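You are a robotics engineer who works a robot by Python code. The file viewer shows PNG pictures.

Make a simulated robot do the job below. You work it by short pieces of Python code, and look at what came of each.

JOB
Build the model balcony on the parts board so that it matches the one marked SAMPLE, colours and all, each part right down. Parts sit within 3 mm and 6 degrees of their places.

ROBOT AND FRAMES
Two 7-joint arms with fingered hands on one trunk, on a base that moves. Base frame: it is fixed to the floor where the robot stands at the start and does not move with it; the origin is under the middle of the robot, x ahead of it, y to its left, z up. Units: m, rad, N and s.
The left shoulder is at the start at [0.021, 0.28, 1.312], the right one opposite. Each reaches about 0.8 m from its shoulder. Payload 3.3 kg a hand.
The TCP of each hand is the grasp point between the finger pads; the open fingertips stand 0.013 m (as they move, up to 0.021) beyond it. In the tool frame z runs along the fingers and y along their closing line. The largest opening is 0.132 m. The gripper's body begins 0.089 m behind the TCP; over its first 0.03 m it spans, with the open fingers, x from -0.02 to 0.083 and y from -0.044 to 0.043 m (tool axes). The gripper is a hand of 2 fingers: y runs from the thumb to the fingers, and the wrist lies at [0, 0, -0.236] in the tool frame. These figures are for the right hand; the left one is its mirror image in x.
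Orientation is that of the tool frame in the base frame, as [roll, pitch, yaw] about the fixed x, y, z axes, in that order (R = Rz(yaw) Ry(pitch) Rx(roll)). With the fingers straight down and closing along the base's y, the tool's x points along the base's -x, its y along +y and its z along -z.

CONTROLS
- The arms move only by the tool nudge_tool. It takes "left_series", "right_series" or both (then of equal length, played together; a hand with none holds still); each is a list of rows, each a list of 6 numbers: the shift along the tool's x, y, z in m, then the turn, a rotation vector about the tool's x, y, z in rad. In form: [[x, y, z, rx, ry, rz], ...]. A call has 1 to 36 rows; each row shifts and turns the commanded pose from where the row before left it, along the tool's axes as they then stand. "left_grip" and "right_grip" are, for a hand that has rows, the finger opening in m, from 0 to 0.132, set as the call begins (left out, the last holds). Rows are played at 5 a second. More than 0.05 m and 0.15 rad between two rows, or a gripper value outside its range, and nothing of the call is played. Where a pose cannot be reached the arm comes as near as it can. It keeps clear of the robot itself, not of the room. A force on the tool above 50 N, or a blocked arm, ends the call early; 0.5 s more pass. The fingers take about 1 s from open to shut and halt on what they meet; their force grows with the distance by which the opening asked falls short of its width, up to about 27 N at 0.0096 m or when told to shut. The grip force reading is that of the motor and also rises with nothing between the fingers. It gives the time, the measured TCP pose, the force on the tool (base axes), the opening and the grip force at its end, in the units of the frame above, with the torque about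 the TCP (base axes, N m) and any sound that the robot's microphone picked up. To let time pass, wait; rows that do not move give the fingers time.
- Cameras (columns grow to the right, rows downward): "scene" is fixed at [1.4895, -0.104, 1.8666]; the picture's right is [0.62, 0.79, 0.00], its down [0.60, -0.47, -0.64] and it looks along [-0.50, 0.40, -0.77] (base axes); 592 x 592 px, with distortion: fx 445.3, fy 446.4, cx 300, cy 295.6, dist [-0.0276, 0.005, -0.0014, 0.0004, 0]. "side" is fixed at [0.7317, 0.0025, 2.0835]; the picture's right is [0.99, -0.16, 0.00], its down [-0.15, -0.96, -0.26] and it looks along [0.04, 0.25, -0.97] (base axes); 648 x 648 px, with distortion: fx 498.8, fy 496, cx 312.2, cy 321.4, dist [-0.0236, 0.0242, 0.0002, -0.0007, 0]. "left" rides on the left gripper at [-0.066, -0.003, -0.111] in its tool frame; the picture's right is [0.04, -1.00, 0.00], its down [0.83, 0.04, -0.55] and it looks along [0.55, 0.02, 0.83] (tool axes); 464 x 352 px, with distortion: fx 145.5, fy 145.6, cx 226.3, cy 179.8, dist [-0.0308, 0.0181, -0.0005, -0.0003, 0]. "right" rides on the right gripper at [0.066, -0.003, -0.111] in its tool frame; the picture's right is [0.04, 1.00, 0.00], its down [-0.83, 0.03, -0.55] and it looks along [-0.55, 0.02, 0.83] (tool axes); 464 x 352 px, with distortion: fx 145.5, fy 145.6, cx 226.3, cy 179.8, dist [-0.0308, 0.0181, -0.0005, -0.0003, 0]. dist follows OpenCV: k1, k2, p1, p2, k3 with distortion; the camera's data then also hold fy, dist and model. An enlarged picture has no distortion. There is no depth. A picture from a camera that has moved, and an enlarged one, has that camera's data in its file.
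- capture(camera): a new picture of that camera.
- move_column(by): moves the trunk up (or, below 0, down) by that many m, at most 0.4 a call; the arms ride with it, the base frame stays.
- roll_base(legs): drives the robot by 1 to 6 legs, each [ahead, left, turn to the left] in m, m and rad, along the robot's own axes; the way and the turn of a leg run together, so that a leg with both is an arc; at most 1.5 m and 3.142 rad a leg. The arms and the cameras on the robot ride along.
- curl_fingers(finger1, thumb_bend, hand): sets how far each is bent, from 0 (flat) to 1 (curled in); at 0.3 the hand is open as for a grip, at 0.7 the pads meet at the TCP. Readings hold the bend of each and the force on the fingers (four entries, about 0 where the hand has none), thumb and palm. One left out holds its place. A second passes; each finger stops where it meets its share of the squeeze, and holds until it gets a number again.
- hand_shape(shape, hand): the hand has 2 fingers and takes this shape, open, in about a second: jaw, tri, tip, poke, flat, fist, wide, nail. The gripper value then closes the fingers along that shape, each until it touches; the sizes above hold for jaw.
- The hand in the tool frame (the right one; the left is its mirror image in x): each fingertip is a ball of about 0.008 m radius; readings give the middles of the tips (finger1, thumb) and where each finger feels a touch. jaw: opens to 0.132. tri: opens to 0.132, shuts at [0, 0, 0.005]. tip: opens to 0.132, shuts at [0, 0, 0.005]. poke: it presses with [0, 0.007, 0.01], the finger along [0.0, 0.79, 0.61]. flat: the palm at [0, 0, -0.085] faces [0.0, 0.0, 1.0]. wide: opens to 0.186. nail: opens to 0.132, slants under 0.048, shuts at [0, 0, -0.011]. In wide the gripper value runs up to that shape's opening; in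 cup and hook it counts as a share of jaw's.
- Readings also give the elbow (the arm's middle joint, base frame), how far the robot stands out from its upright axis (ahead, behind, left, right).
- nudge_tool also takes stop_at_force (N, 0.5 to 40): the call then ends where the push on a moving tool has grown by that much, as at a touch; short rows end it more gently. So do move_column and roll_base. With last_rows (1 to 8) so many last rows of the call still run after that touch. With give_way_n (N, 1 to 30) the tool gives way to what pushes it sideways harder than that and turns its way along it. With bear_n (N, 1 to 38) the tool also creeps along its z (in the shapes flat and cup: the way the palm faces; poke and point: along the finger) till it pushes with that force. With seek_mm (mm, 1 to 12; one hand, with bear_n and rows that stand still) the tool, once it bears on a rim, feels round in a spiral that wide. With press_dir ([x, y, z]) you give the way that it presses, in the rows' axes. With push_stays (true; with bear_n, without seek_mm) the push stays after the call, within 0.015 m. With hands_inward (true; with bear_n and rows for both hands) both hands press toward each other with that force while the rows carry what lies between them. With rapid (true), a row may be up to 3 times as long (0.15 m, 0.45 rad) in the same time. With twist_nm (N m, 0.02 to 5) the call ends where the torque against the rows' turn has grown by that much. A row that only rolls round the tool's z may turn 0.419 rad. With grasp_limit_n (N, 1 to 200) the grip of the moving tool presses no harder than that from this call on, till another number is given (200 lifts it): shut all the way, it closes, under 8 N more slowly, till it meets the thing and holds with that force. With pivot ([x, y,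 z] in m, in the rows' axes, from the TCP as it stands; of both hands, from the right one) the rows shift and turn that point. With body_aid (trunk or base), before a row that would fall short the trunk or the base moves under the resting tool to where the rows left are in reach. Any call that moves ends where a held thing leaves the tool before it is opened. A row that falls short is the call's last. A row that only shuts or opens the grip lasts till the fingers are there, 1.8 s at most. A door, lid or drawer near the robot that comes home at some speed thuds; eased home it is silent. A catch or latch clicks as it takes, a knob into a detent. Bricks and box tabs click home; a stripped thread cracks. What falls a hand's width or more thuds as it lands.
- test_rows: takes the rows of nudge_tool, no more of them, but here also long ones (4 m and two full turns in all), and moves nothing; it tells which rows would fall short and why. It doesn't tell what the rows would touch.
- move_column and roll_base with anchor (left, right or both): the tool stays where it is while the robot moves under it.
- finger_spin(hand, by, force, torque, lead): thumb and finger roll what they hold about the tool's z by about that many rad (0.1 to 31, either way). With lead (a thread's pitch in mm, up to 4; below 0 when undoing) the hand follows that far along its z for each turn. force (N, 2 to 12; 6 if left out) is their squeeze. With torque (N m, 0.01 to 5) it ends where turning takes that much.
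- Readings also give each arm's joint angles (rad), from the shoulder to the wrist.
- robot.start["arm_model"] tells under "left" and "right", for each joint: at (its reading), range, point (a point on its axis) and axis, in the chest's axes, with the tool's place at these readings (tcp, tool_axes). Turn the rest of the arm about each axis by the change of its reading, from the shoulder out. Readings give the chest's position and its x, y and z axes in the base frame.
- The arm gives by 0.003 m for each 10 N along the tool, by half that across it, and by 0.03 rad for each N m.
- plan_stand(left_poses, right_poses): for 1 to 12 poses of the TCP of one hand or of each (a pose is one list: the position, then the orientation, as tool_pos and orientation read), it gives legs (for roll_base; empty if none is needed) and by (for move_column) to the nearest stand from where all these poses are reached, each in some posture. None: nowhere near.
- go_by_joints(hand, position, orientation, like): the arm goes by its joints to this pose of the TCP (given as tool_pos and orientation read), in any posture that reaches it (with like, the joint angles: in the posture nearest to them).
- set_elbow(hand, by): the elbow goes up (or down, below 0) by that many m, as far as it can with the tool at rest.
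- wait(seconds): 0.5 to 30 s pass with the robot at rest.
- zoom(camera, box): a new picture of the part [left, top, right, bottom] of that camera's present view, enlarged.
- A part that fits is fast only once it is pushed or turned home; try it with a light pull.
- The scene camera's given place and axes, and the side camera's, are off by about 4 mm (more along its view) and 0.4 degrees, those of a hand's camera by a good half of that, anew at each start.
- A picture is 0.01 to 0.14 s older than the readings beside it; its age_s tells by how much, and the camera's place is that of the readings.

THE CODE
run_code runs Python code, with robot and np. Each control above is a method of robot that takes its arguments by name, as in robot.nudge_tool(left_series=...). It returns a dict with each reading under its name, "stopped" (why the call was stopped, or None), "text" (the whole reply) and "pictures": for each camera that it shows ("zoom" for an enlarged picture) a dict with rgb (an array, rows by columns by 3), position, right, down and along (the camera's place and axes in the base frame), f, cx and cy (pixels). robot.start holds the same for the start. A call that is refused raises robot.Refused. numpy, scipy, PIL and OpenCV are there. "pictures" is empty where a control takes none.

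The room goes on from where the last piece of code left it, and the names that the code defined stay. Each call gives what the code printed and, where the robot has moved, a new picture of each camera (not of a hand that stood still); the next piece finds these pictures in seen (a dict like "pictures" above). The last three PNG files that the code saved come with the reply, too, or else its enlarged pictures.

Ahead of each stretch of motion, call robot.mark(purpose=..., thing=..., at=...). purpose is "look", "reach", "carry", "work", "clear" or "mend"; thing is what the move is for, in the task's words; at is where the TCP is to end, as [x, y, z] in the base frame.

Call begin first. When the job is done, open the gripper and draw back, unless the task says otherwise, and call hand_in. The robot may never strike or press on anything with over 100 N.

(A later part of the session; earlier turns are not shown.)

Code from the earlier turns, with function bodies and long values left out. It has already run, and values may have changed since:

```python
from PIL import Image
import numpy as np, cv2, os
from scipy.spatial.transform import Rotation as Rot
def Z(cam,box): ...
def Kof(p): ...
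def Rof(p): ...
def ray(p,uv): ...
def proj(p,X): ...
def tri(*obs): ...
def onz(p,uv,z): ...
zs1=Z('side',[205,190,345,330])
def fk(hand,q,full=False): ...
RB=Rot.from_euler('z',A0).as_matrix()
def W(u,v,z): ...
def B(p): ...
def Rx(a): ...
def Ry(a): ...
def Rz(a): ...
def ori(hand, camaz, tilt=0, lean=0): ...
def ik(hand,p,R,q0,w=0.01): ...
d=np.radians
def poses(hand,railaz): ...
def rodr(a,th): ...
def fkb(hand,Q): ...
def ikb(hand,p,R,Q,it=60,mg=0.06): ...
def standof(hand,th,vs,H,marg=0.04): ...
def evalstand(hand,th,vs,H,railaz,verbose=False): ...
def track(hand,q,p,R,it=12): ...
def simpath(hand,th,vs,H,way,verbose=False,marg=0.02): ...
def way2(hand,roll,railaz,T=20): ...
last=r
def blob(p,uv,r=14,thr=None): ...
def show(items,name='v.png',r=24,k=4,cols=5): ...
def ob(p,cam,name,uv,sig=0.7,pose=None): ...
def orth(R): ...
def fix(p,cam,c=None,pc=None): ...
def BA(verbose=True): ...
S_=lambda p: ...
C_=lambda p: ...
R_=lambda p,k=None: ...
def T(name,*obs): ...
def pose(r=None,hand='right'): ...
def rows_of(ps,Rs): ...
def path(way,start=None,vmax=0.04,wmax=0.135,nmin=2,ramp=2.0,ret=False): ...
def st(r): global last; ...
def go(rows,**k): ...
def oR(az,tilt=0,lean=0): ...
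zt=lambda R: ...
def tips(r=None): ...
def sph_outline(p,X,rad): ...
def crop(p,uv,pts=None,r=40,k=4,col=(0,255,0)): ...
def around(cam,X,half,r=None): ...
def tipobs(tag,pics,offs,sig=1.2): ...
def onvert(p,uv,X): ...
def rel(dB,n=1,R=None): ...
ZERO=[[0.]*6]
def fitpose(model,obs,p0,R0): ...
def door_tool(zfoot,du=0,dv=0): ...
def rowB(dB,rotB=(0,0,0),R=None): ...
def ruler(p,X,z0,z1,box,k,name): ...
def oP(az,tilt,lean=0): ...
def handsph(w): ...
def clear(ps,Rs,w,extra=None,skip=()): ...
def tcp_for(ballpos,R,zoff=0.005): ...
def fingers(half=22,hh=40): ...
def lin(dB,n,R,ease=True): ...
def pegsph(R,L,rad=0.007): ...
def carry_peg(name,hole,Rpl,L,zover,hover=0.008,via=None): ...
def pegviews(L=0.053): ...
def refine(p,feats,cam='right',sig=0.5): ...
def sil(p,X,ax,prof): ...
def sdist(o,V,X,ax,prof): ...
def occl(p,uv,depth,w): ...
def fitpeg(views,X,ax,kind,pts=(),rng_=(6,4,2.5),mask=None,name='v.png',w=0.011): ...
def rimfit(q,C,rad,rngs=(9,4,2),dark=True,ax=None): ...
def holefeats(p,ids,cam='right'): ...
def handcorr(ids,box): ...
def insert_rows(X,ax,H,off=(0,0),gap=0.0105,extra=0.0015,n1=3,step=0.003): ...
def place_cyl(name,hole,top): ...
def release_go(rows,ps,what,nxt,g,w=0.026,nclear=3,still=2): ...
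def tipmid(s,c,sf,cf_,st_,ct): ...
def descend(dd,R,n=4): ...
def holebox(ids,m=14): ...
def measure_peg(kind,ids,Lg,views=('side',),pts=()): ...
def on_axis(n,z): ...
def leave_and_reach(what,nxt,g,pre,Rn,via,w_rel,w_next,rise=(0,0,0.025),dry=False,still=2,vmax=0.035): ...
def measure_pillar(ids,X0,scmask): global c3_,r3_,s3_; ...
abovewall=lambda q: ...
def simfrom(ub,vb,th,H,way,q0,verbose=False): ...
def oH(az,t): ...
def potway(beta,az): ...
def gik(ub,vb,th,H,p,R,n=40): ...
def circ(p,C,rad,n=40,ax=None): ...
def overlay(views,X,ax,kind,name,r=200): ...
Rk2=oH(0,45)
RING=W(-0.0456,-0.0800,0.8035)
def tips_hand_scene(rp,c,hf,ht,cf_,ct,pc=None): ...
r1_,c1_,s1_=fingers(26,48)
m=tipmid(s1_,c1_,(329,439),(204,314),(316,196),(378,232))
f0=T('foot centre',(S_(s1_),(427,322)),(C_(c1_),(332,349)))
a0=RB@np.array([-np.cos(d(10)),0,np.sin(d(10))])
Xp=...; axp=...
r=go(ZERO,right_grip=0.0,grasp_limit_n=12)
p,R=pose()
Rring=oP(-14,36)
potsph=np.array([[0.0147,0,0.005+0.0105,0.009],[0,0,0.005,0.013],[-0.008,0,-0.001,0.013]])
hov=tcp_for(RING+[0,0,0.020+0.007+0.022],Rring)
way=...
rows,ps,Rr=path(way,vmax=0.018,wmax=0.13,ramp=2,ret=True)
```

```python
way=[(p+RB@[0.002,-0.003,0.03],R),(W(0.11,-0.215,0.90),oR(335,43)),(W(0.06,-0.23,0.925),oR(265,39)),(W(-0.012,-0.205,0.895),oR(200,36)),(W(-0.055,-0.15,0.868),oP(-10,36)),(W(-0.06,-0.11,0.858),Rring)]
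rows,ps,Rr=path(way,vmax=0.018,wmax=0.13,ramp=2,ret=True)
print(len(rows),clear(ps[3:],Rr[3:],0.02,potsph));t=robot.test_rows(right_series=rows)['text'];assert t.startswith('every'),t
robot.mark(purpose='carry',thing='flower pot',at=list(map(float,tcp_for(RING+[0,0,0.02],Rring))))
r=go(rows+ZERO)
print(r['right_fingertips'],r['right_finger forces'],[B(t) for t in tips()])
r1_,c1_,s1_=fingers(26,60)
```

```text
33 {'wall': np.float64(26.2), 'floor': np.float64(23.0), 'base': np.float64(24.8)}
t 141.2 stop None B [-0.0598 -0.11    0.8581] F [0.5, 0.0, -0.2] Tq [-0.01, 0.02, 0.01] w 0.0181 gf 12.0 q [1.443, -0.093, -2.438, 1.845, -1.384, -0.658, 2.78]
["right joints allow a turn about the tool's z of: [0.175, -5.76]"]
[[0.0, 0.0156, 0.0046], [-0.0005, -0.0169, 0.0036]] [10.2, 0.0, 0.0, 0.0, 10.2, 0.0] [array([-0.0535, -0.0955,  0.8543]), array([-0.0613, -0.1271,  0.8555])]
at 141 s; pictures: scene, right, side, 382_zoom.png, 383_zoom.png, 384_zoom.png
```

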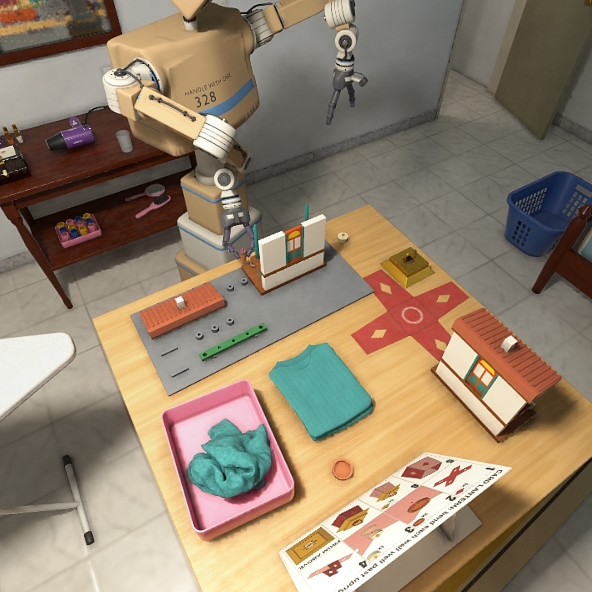

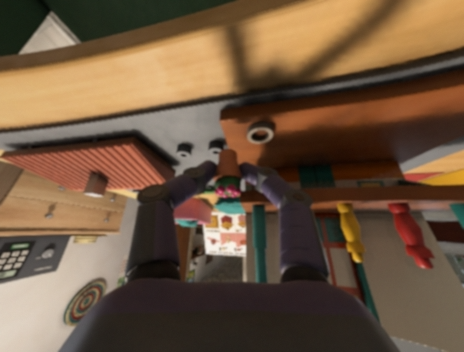

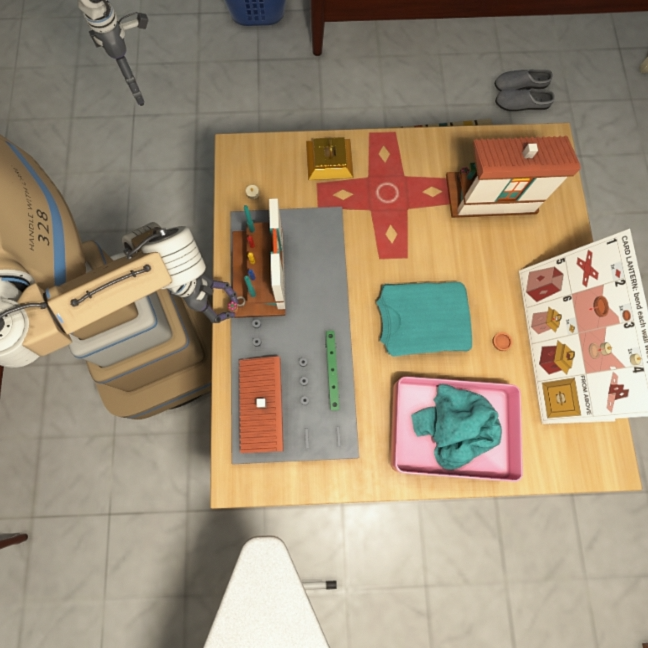

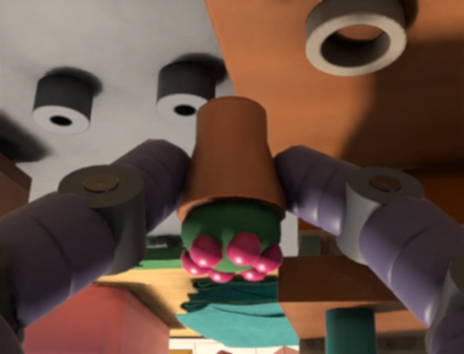

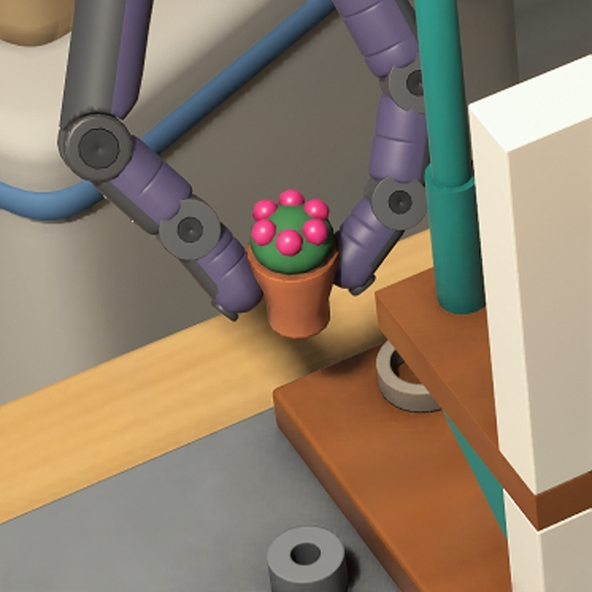

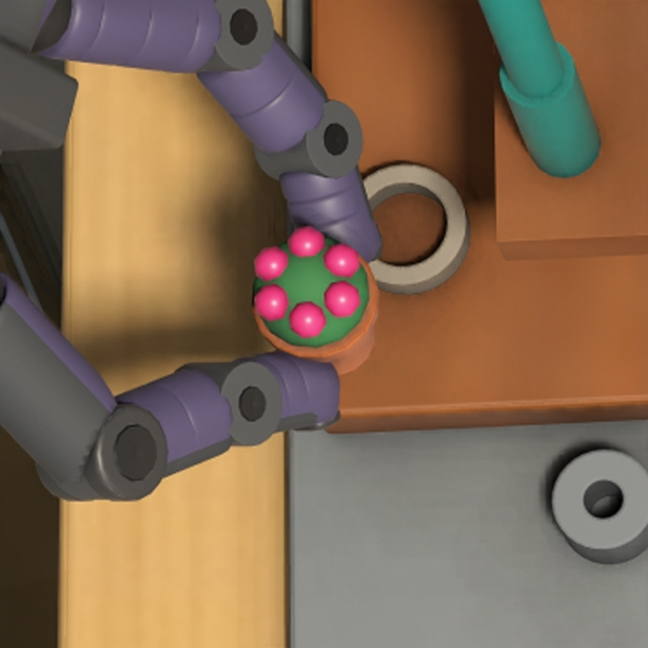

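```python
FS=[(307,242),(342,261),(342,299),(307,320),(271,302),(270,263)];FC=[(317,210),(316,232),(289,242),(262,231),(264,210),(291,200)]
FLw=np.array([tri((S_(s1_),a),(C_(c1_),b))[0] for a,b in zip(FS,FC)]);fc=FLw.mean(0);print(np.array([B(x) for x in FLw]),B(fc))
RT=RING+[0,0,0.007]
uv,dr=rimfit(S_(s1_),RT,0.0096,rngs=(6,3,2));print('ring side',B(onz(S_(s1_),uv,RT[2])),dr)
uvh,dr=rimfit(R_(r1_),RT,0.0096,rngs=(8,4,2));print(uvh,dr)
pcs=refine(r1_,[(RT,uvh),(W(-0.0044,-0.1403,0.802),rimfit(R_(r1_),W(-0.0044,-0.1403,0.802),0.004,rngs=(8,4,2))[0]),(W(-0.0043,-0.1903,0.802),rimfit(R_(r1_),W(-0.0043,-0.1903,0.802),0.004,rngs=(8,4,2))[0])])
Xp,axp=fitpeg([pcs,C_(c1_),S_(s1_)],fc-[0,0,0.038],np.array([0,0,1.]),'pot',rng_=(8,5,3),w=0.019,mask=[lambda c:c[:,1]<200,lambda c:c[:,1]>255,lambda c:c[:,1]>300],pts=[(S_(s1_),0.038,proj(S_(s1_),fc)[0]),(C_(c1_),0.038,proj(C_(c1_),fc)[0])])
```

```text
[[-0.0562 -0.1023  0.8752]
 [-0.0491 -0.1064  0.8746]
 [-0.0491 -0.1147  0.875 ]
 [-0.0562 -0.1193  0.8759]
 [-0.0635 -0.115   0.8757]
 [-0.0638 -0.1065  0.875 ]] [-0.0563 -0.1107  0.8752]
ring side [-0.0457 -0.0793  0.8105] -0.8497100584057489
[354.6821  46.7885] -1.4188215176258114
pose corr [ 0.     -0.0015 -0.0013  0.0042 -0.0028  0.006 ] res [-0.4 -1.6  0.3  1.5  0.2  0.6]
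median res mm 0.18781496822545263 shoulder [-0.0572 -0.1115  0.8361] axis [0.0203 0.0313 0.9993] tip [-0.0572 -0.1115  0.8361]
at 141 s; pictures: v.png
```

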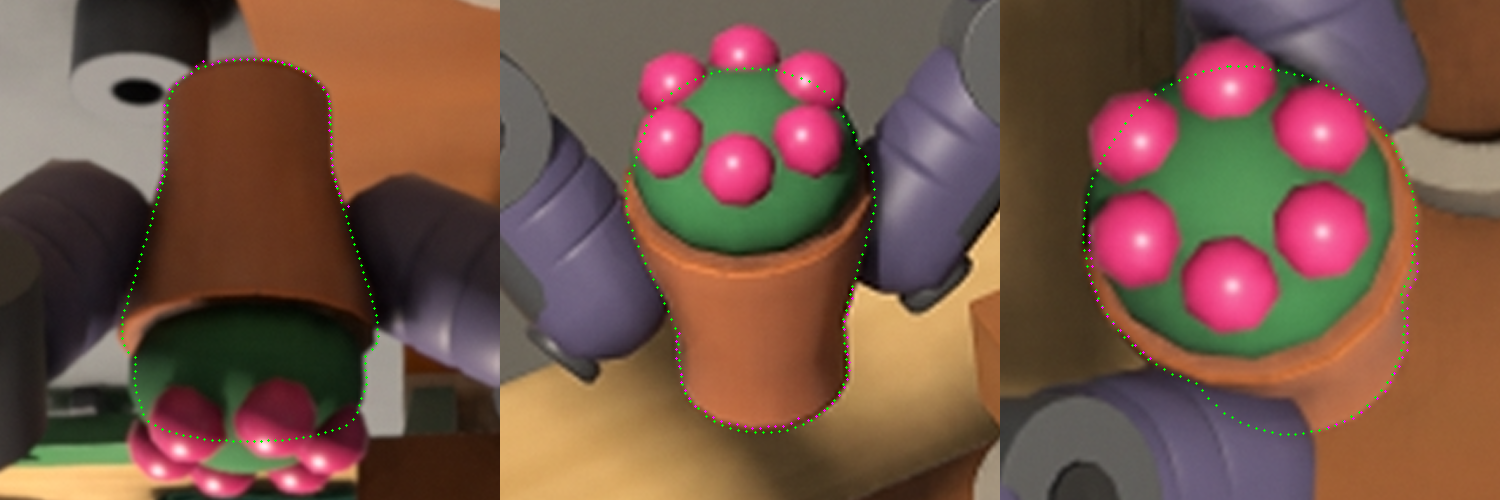

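```python
RING=W(-0.0456,-0.0796,0.8035)
p,R=pose();rv=np.cross(axp,[0,0,1.]);dR=Rot.from_rotvec(rv).as_matrix()
X1=RING+[0,0,0.0105];p1=X1+dR@(p-Xp);R1=dR@R
rows,ps,Rr=path([(p1+RB@[-0.003,-0.004,0.012],R1),(p1,R1)],vmax=0.011,ramp=2,ret=True);print(len(rows),clear(ps,Rr,0.02,potsph))
r=go(rows+ZERO)
r1_,c1_,s1_=fingers(20,48)
Xp,axp=fitpeg([R_(r1_),C_(c1_),S_(s1_)],X1,np.array([0,0,1.]),'pot',rng_=(8,5,3),w=0.019,mask=[lambda c:c[:,1]<200,lambda c:c[:,0]<0,lambda c:c[:,1]>300])
Image.fromarray(np.hstack([cv2.resize(r1_['rgb'],(854,648)),s1_['rgb']])).save('w.png');Image.fromarray(c1_['rgb']).save('c.png')
```

```text
6 {'floor': np.float64(17.3), 'base': np.float64(2.8), 'board': np.float64(14.8), 'pilB': np.float64(19.5), 'blu': np.float64(26.2)}
t 142.9 stop None B [-0.0499 -0.0776  0.8358] F [-0.4, -0.7, 0.3] Tq [-0.05, 0.04, 0.01] w 0.0181 gf 11.8 q [1.368, -0.119, -2.414, 1.648, -1.319, -0.684, 2.644]
["right joints allow a turn about the tool's z of: [0.349, -5.585]"]
Traceback (most recent call last):
  File "code98", line 8, in <module>
    Xp,axp=fitpeg([R_(r1_),C_(c1_),S_(s1_)],X1,np.array([0,0,1.]),'pot',rng_=(8,5,3),w=0.019,mask=[lambda c:c[:,1]<200,lambda c:c[:,0]<0,lambda c:c[:,1]>300])
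           ~~~~~~^^^^^^^^^^^^^^^^^^^^^^^^^^^^^^^^^^^^^^^^^^^^^^^^^^^^^^^^^^^^^^^^^^^^^^^^^^^^^^^^^^^^^^^^^^^^^^^^^^^^^^^^^^^^^^^^^^^^^^^^^^^^^^^^^^^^^^^^^^^^^
  File "code48", line 45, in fitpeg
    G=np.linalg.norm(smp(ts+1)-smp(ts-1),axis=2);j=G.argmax(1);good=(G.max(1)>0.8)&(j>0)&(j<len(ts)-1)
                     ~~~^^^^^^
  File "code48", line 44, in smp
    def smp(t): q=c[:,None]+n[:,None]*t[None,:,None];return cv2.remap(g,q[...,0].astype(np.float32),q[...,1].astype(np.float32),cv2.INTER_LINEAR)
                                                            ~~~~~~~~~^^^^^^^^^^^^^^^^^^^^^^^^^^^^^^^^^^^^^^^^^^^^^^^^^^^^^^^^^^^^^^^^^^^^^^^^^^^^
cv2.error: OpenCV(4.12.0) /io/opencv/modules/imgproc/src/imgwarp.cpp:1703: error: (-215:Assertion failed) !_map1.empty() in function 'remap'
at 143 s; pictures: scene, right, side, 388_zoom.png, 389_zoom.png, 390_zoom.png
```

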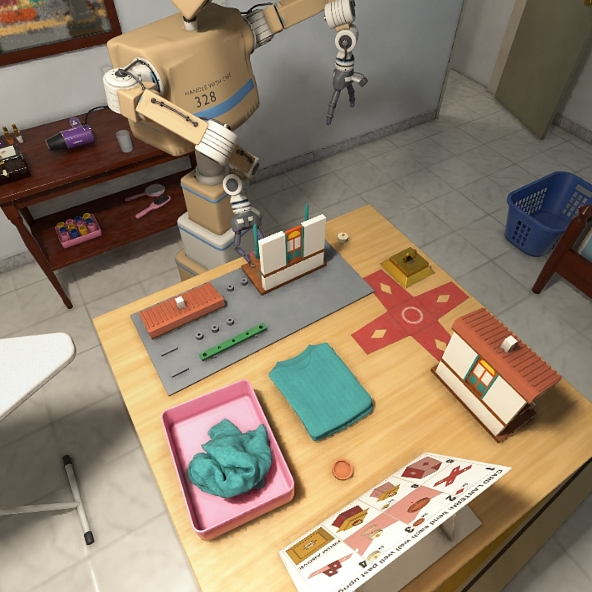

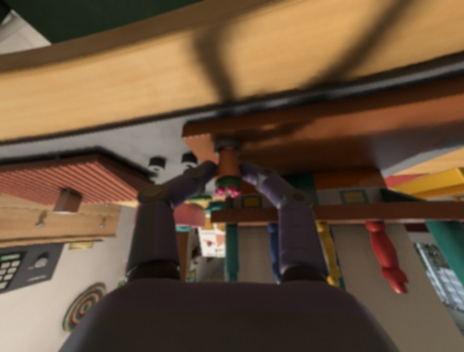

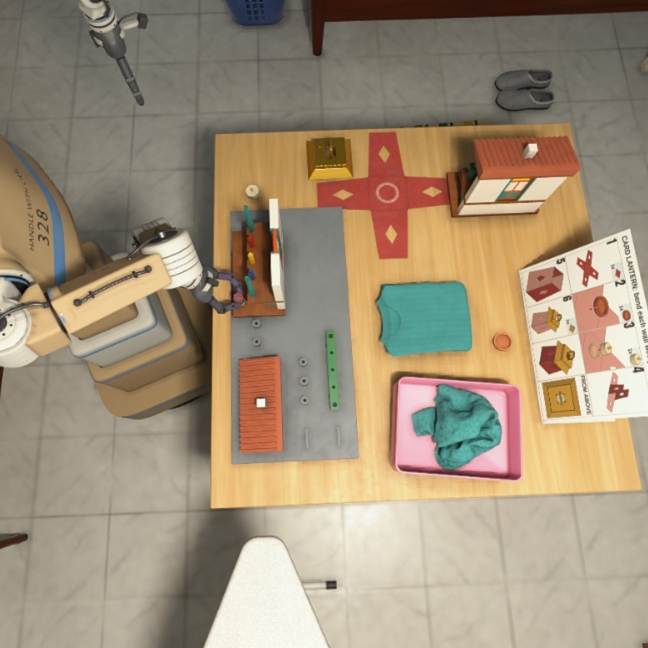

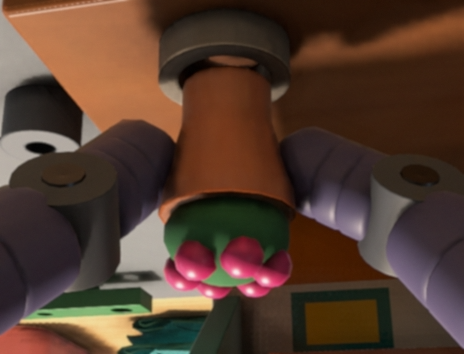

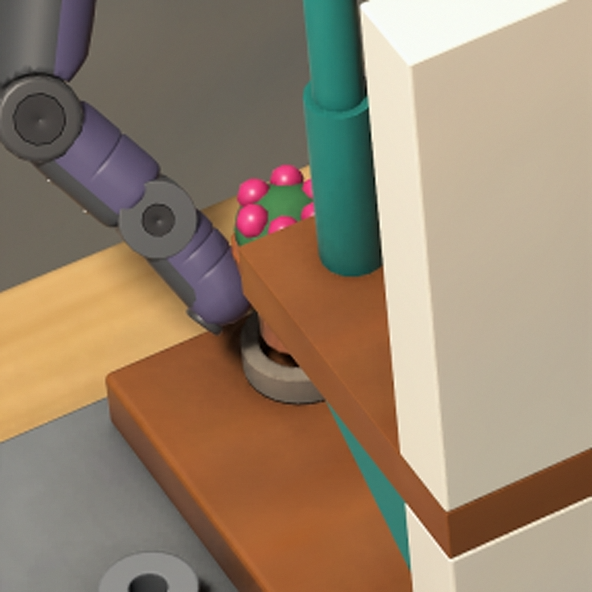

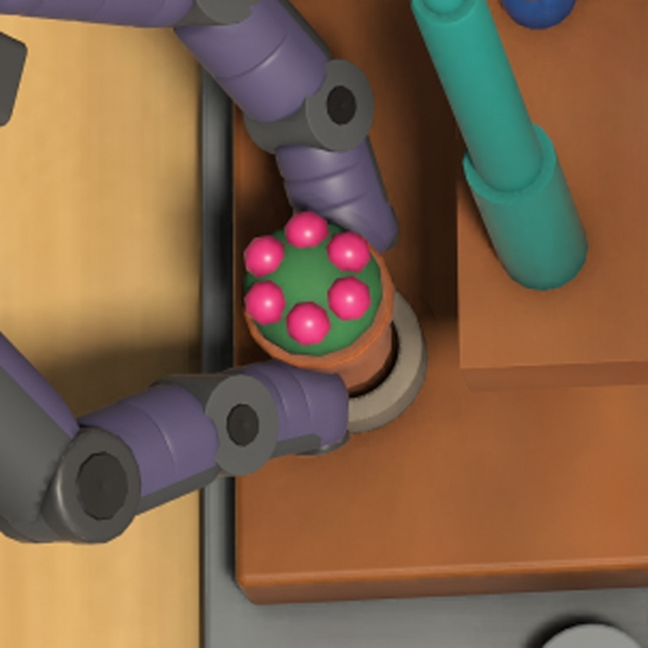

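```python
a=np.array([tri((S_(s1_),x),(C_(c1_),y))[0] for x,y in[((308,323),(251,220)),((264,302),(252,192)),((264,255),(286,178))]])
fc2=onz(S_(s1_),(306.7,276.3),a[:,2].mean()-0.0002);print(B(fc2))
uvh,dr=rimfit(R_(r1_),RT,0.0135,rngs=(8,4,2),dark=False);print(uvh,proj(R_(r1_),RT),dr)
Xp,axp=fitpeg([R_(r1_),S_(s1_)],fc2-[0,0,0.039],np.array([0,0,1.]),'pot',rng_=(6,4,3),w=0.019,mask=[lambda c:c[:,1]<200,lambda c:c[:,1]>300],pts=[(S_(s1_),0.039,proj(S_(s1_),fc2)[0]),(C_(c1_),0.039,proj(C_(c1_),fc2)[0])])
Image.fromarray(np.hstack([crop(q,proj(q,RT)[0],np.r_[circ(q,RT,0.0095),circ(q,RT,0.0135),circ(q,Xp,0.0087)],r=110,k=2.5) for q in(R_(r1_),S_(s1_),C_(c1_))])).save('r.png')
```

```text
[-0.0461 -0.0796  0.8526]
[223.5578  79.9632] [[226.1889  80.6939]] 1.24503865598438
median res mm 0.14497968403792347 shoulder [-0.0462 -0.0801  0.8122] axis [0.0009 0.0225 0.9997] tip [-0.0462 -0.0801  0.8122]
at 143 s; pictures: v.png, r.png
```

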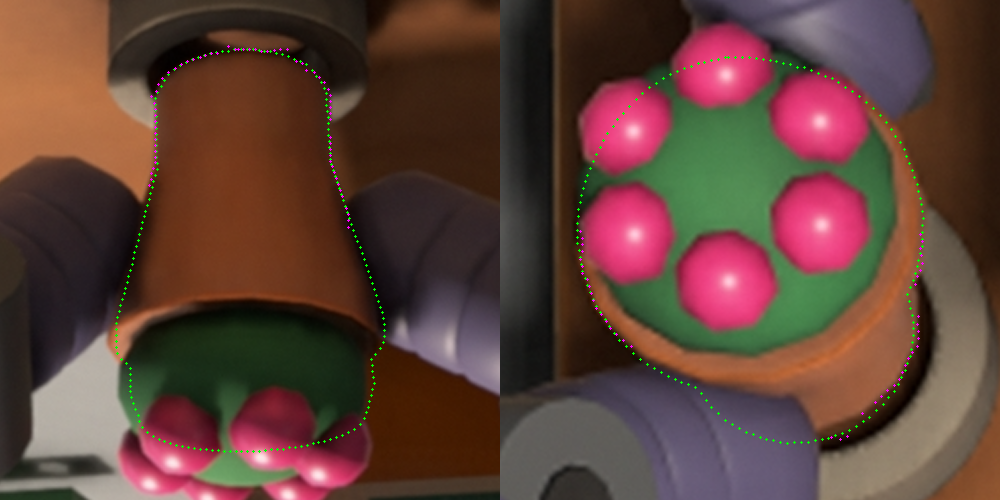

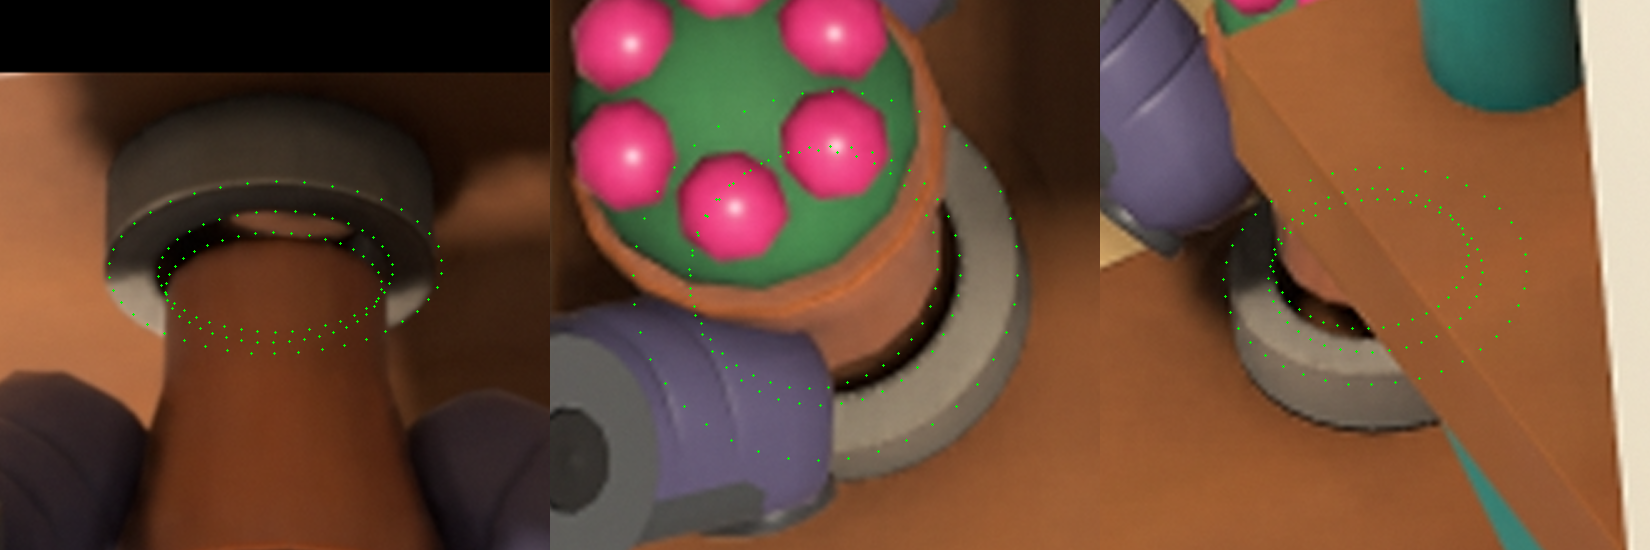

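```python
R=pose()[1]
robot.mark(purpose='work',thing='flower pot',at=list(map(float,pose()[0]-[0,0,0.01])))
r=go(lin([0.0003,-0.0003,-0.001],1,R)+lin([0,0,-0.0108],5,R,False),stop_at_force=3)
print(r['right_finger forces'],[B(t) for t in tips()])
r1_,c1_,s1_=fingers(20,48)
```

```text
t 144.2 stop stopped in row 4 (right hand): the force on the tool changed by as much as was asked; the commanded pose now lies on the row's line, as far along as the tool got B [-0.0493 -0.0789  0.8332] F [0.4, 0.0, -0.8] Tq [-0.03, 0.02, 0.0] w 0.0186 gf 12.0 q [1.363, -0.113, -2.417, 1.639, -1.309, -0.691, 2.63]
["right joints allow a turn about the tool's z of: [0.524, -5.585]", "stopped in row 4 (right hand): the force on the tool changed by as much as was asked; the commanded pose now lies on the row's line, as far along as the tool got"]
[10.6, 0.0, 0.0, 0.0, 10.8, 0.0] [array([-0.0429, -0.0643,  0.83  ]), array([-0.0509, -0.0958,  0.83  ])]
at 144 s; pictures: scene, side, 394_zoom.png, 395_zoom.png, 396_zoom.png
```

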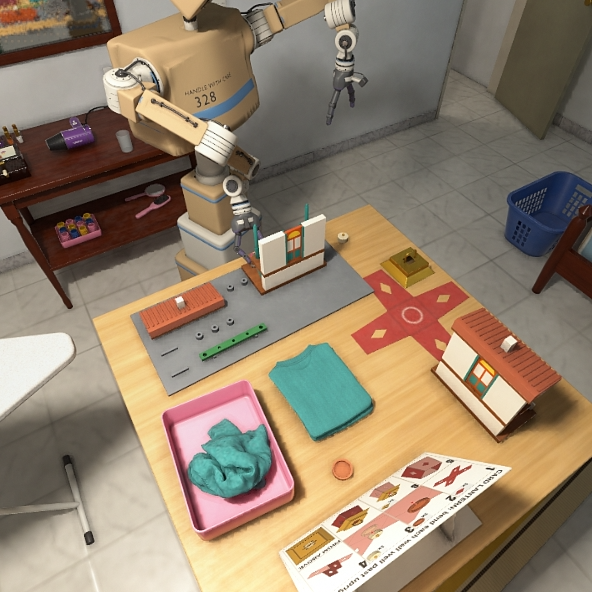

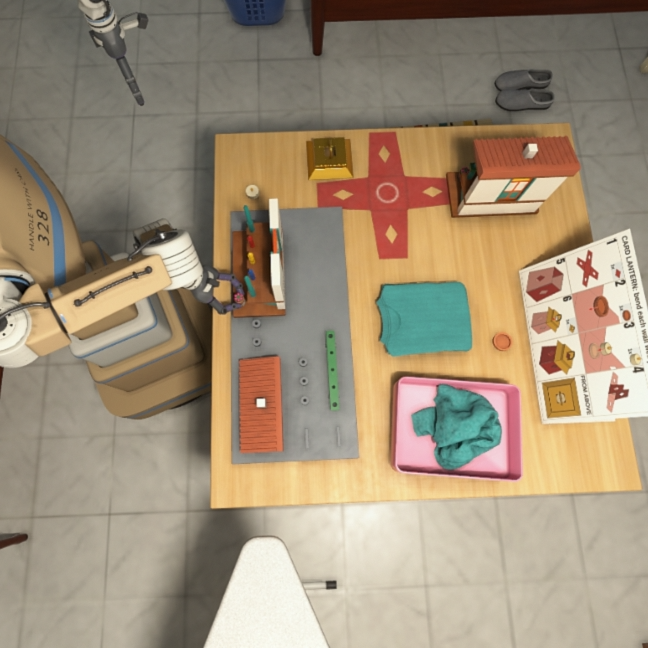

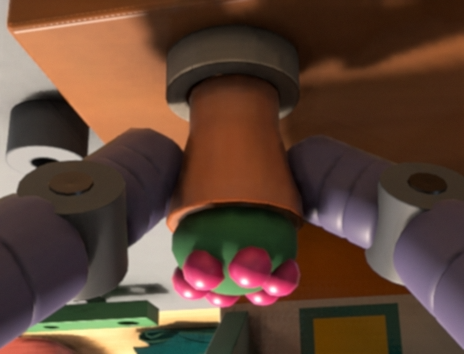

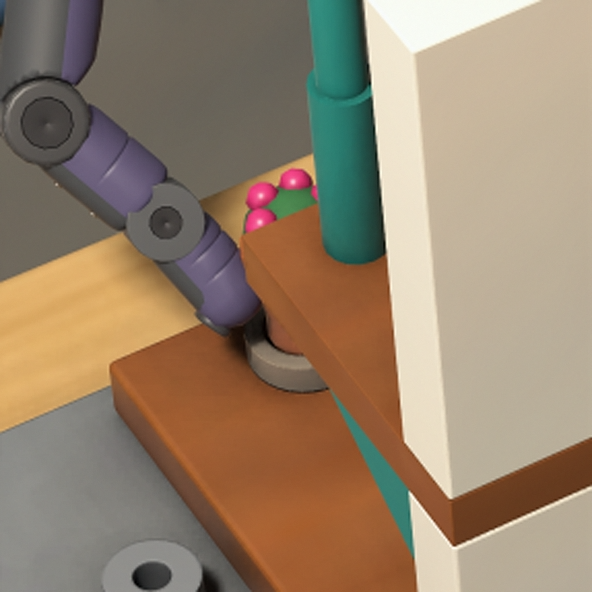

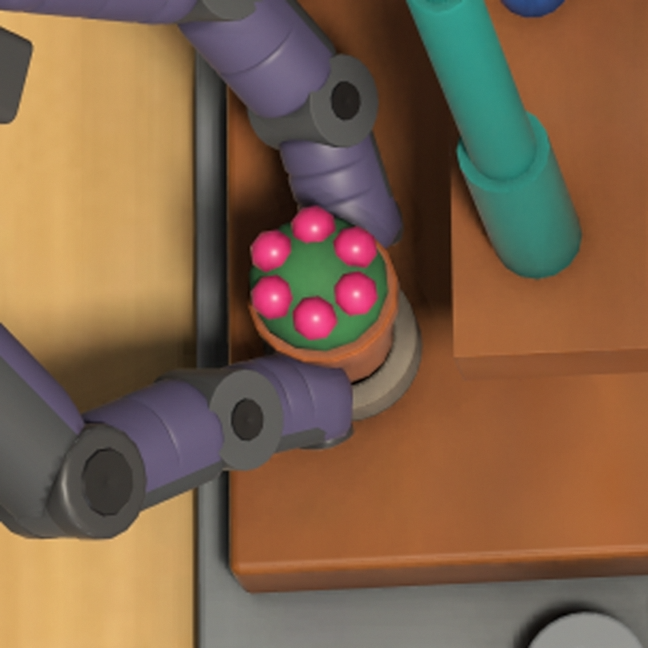

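```python
a=np.array([tri((S_(s1_),x),(C_(c1_),y))[0] for x,y in[((315,318),(260,220)),((271,297),(261,195)),((271,250),(295,181))]])
fc2=onz(S_(s1_),(313.5,271.3),a[:,2].mean()-0.0002);print(B(fc2))
uvh,dr=rimfit(R_(r1_),RT,0.0135,rngs=(8,4,2),dark=False);hq=refine(r1_,[(RT,uvh)])
Xp,axp=fitpeg([hq,S_(s1_)],fc2-[0,0,0.0395],np.array([0,0,1.]),'pot',rng_=(6,4,3),w=0.019,mask=[lambda c:c[:,1]<200,lambda c:c[:,1]>300],pts=[(S_(s1_),0.0395,proj(S_(s1_),fc2)[0]),(C_(c1_),0.0395,proj(C_(c1_),fc2)[0])])
Image.fromarray(np.hstack([crop(q,proj(q,RT)[0],np.r_[circ(q,RT,0.0095),circ(q,RT,0.0135)],r=90,k=3) for q in(hq,S_(s1_),C_(c1_))])).save('r.png')
```

```text
[-0.0444 -0.0799  0.8497]
pose corr [ 0.     -0.0013 -0.0002 -0.0003 -0.      0.    ] res [ 0. -0.]
median res mm 0.17215160164004917 shoulder [-0.0451 -0.0798  0.8096] axis [0.0172 0.0021 0.9998] tip [-0.0451 -0.0798  0.8096]
at 144 s; pictures: v.png, r.png
```

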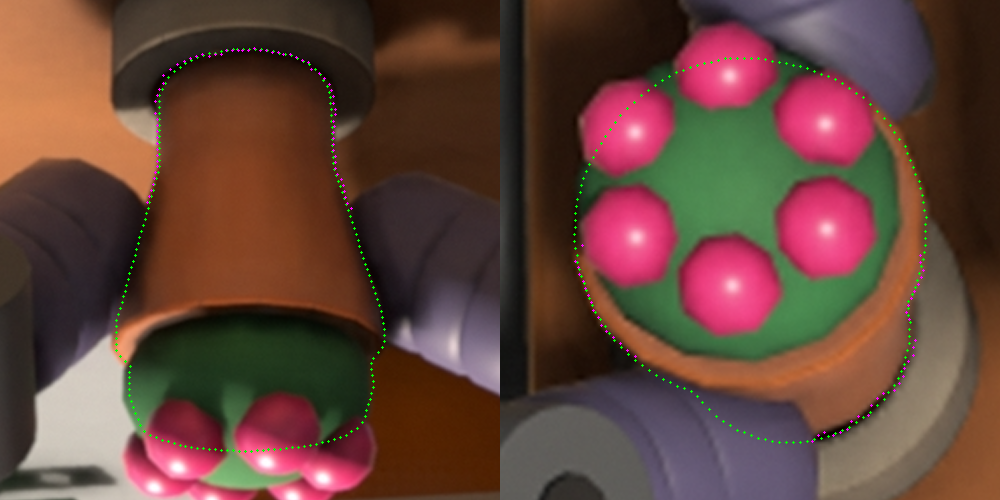

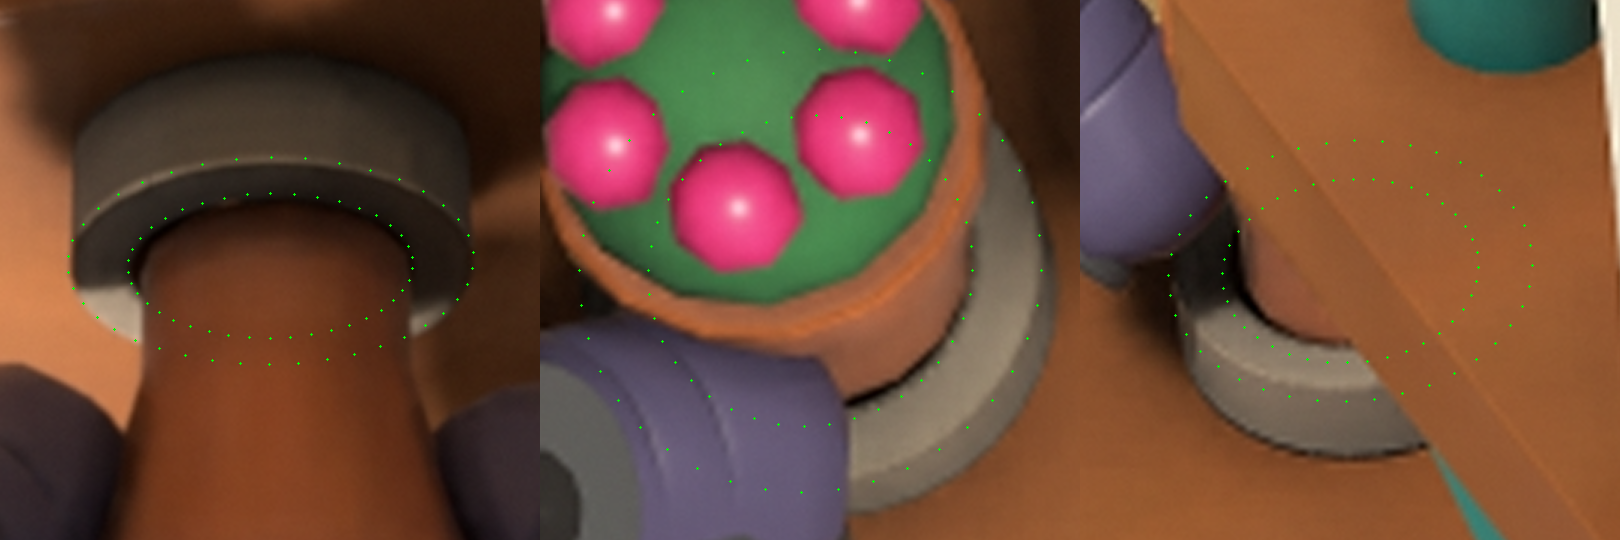

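```python
def track_pts(pa,pb,pts,r=10,srch=14):
    out=[]
    for uv in pts:
        x,y=int(round(uv[0])),int(round(uv[1]));A=pa['rgb'][y-r:y+r+1,x-r:x+r+1];Bm=pb['rgb'][y-r-srch:y+r+srch+1,x-r-srch:x+r+srch+1]
        k=5;A=cv2.resize(A,None,fx=k,fy=k,interpolation=cv2.INTER_CUBIC);Bm=cv2.resize(Bm,None,fx=k,fy=k,interpolation=cv2.INTER_CUBIC)
        res=cv2.matchTemplate(Bm,A,cv2.TM_CCOEFF_NORMED);_,mx,_,loc=cv2.minMaxLoc(res);out.append(np.array(loc)/k-srch)
    return np.array(out)
def model_shift():
    s=Z('side',[205,190,345,330]);pts=[(346,440),(308,441),(334,41),(297,42),(371,575),(133,587)];zs=[1.0038]*4+[0.80,0.80]
    dd=track_pts(zs1,s,pts)
    for uv,e,z_ in zip(pts,dd,zs): print(B(onz(S_(zs1),uv,z_)),(1000*(B(onz(S_(zs1),np.array(uv)+e,z_))-B(onz(S_(zs1),uv,z_))))[:2].round(1))
    return s
s=model_shift()
```

```text
[ 0.0725 -0.105   1.0038] [ 0.3 -0. ]
[ 0.0537 -0.1046  1.0038] [ 0.3 -0.1]
[0.0727 0.1139 1.0038] [0.3 0.1]
[0.0534 0.1143 1.0038] [0.3 0.1]
[ 0.073  -0.1183  0.8   ] [0.5 0.1]
[-0.0652 -0.1191  0.8   ] [0.5 0.1]
at 144 s; pictures: 398_zoom.png
```

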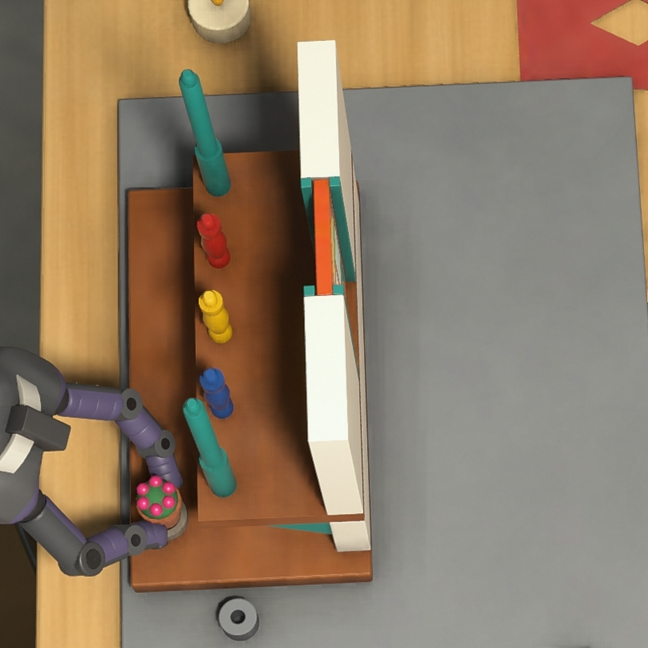

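```python
R=pose()[1]
r=go(lin([-0.0009,-0.0001,0.0002],1,R)+lin([0,0,-0.0085],5,R,False),stop_at_force=3.5)
print(r['right_finger forces'],[B(t) for t in tips()])
r1_,c1_,s1_=fingers(20,48)
```

```text
t 146.3 stop stopped in row 6 (right hand): the force on the tool changed by as much as was asked; the commanded pose now lies on the row's line, as far along as the tool got B [-0.0505 -0.0789  0.8263] F [0.0, -0.1, 1.9] Tq [-0.01, 0.0, 0.0] w 0.0176 gf 12.5 q [1.309, -0.084, -2.372, 1.593, -1.33, -0.738, 2.578]
["right joints allow a turn about the tool's z of: [0.524, -5.585]", "stopped in row 6 (right hand): the force on the tool changed by as much as was asked; the commanded pose now lies on the row's line, as far along as the tool got"]
[10.5, 0.0, 0.0, 0.1, 10.3, 0.0] [array([-0.0441, -0.0643,  0.8231]), array([-0.0521, -0.0959,  0.8231])]
at 146 s; pictures: scene, right, side, 401_zoom.png, 402_zoom.png, 403_zoom.png
```

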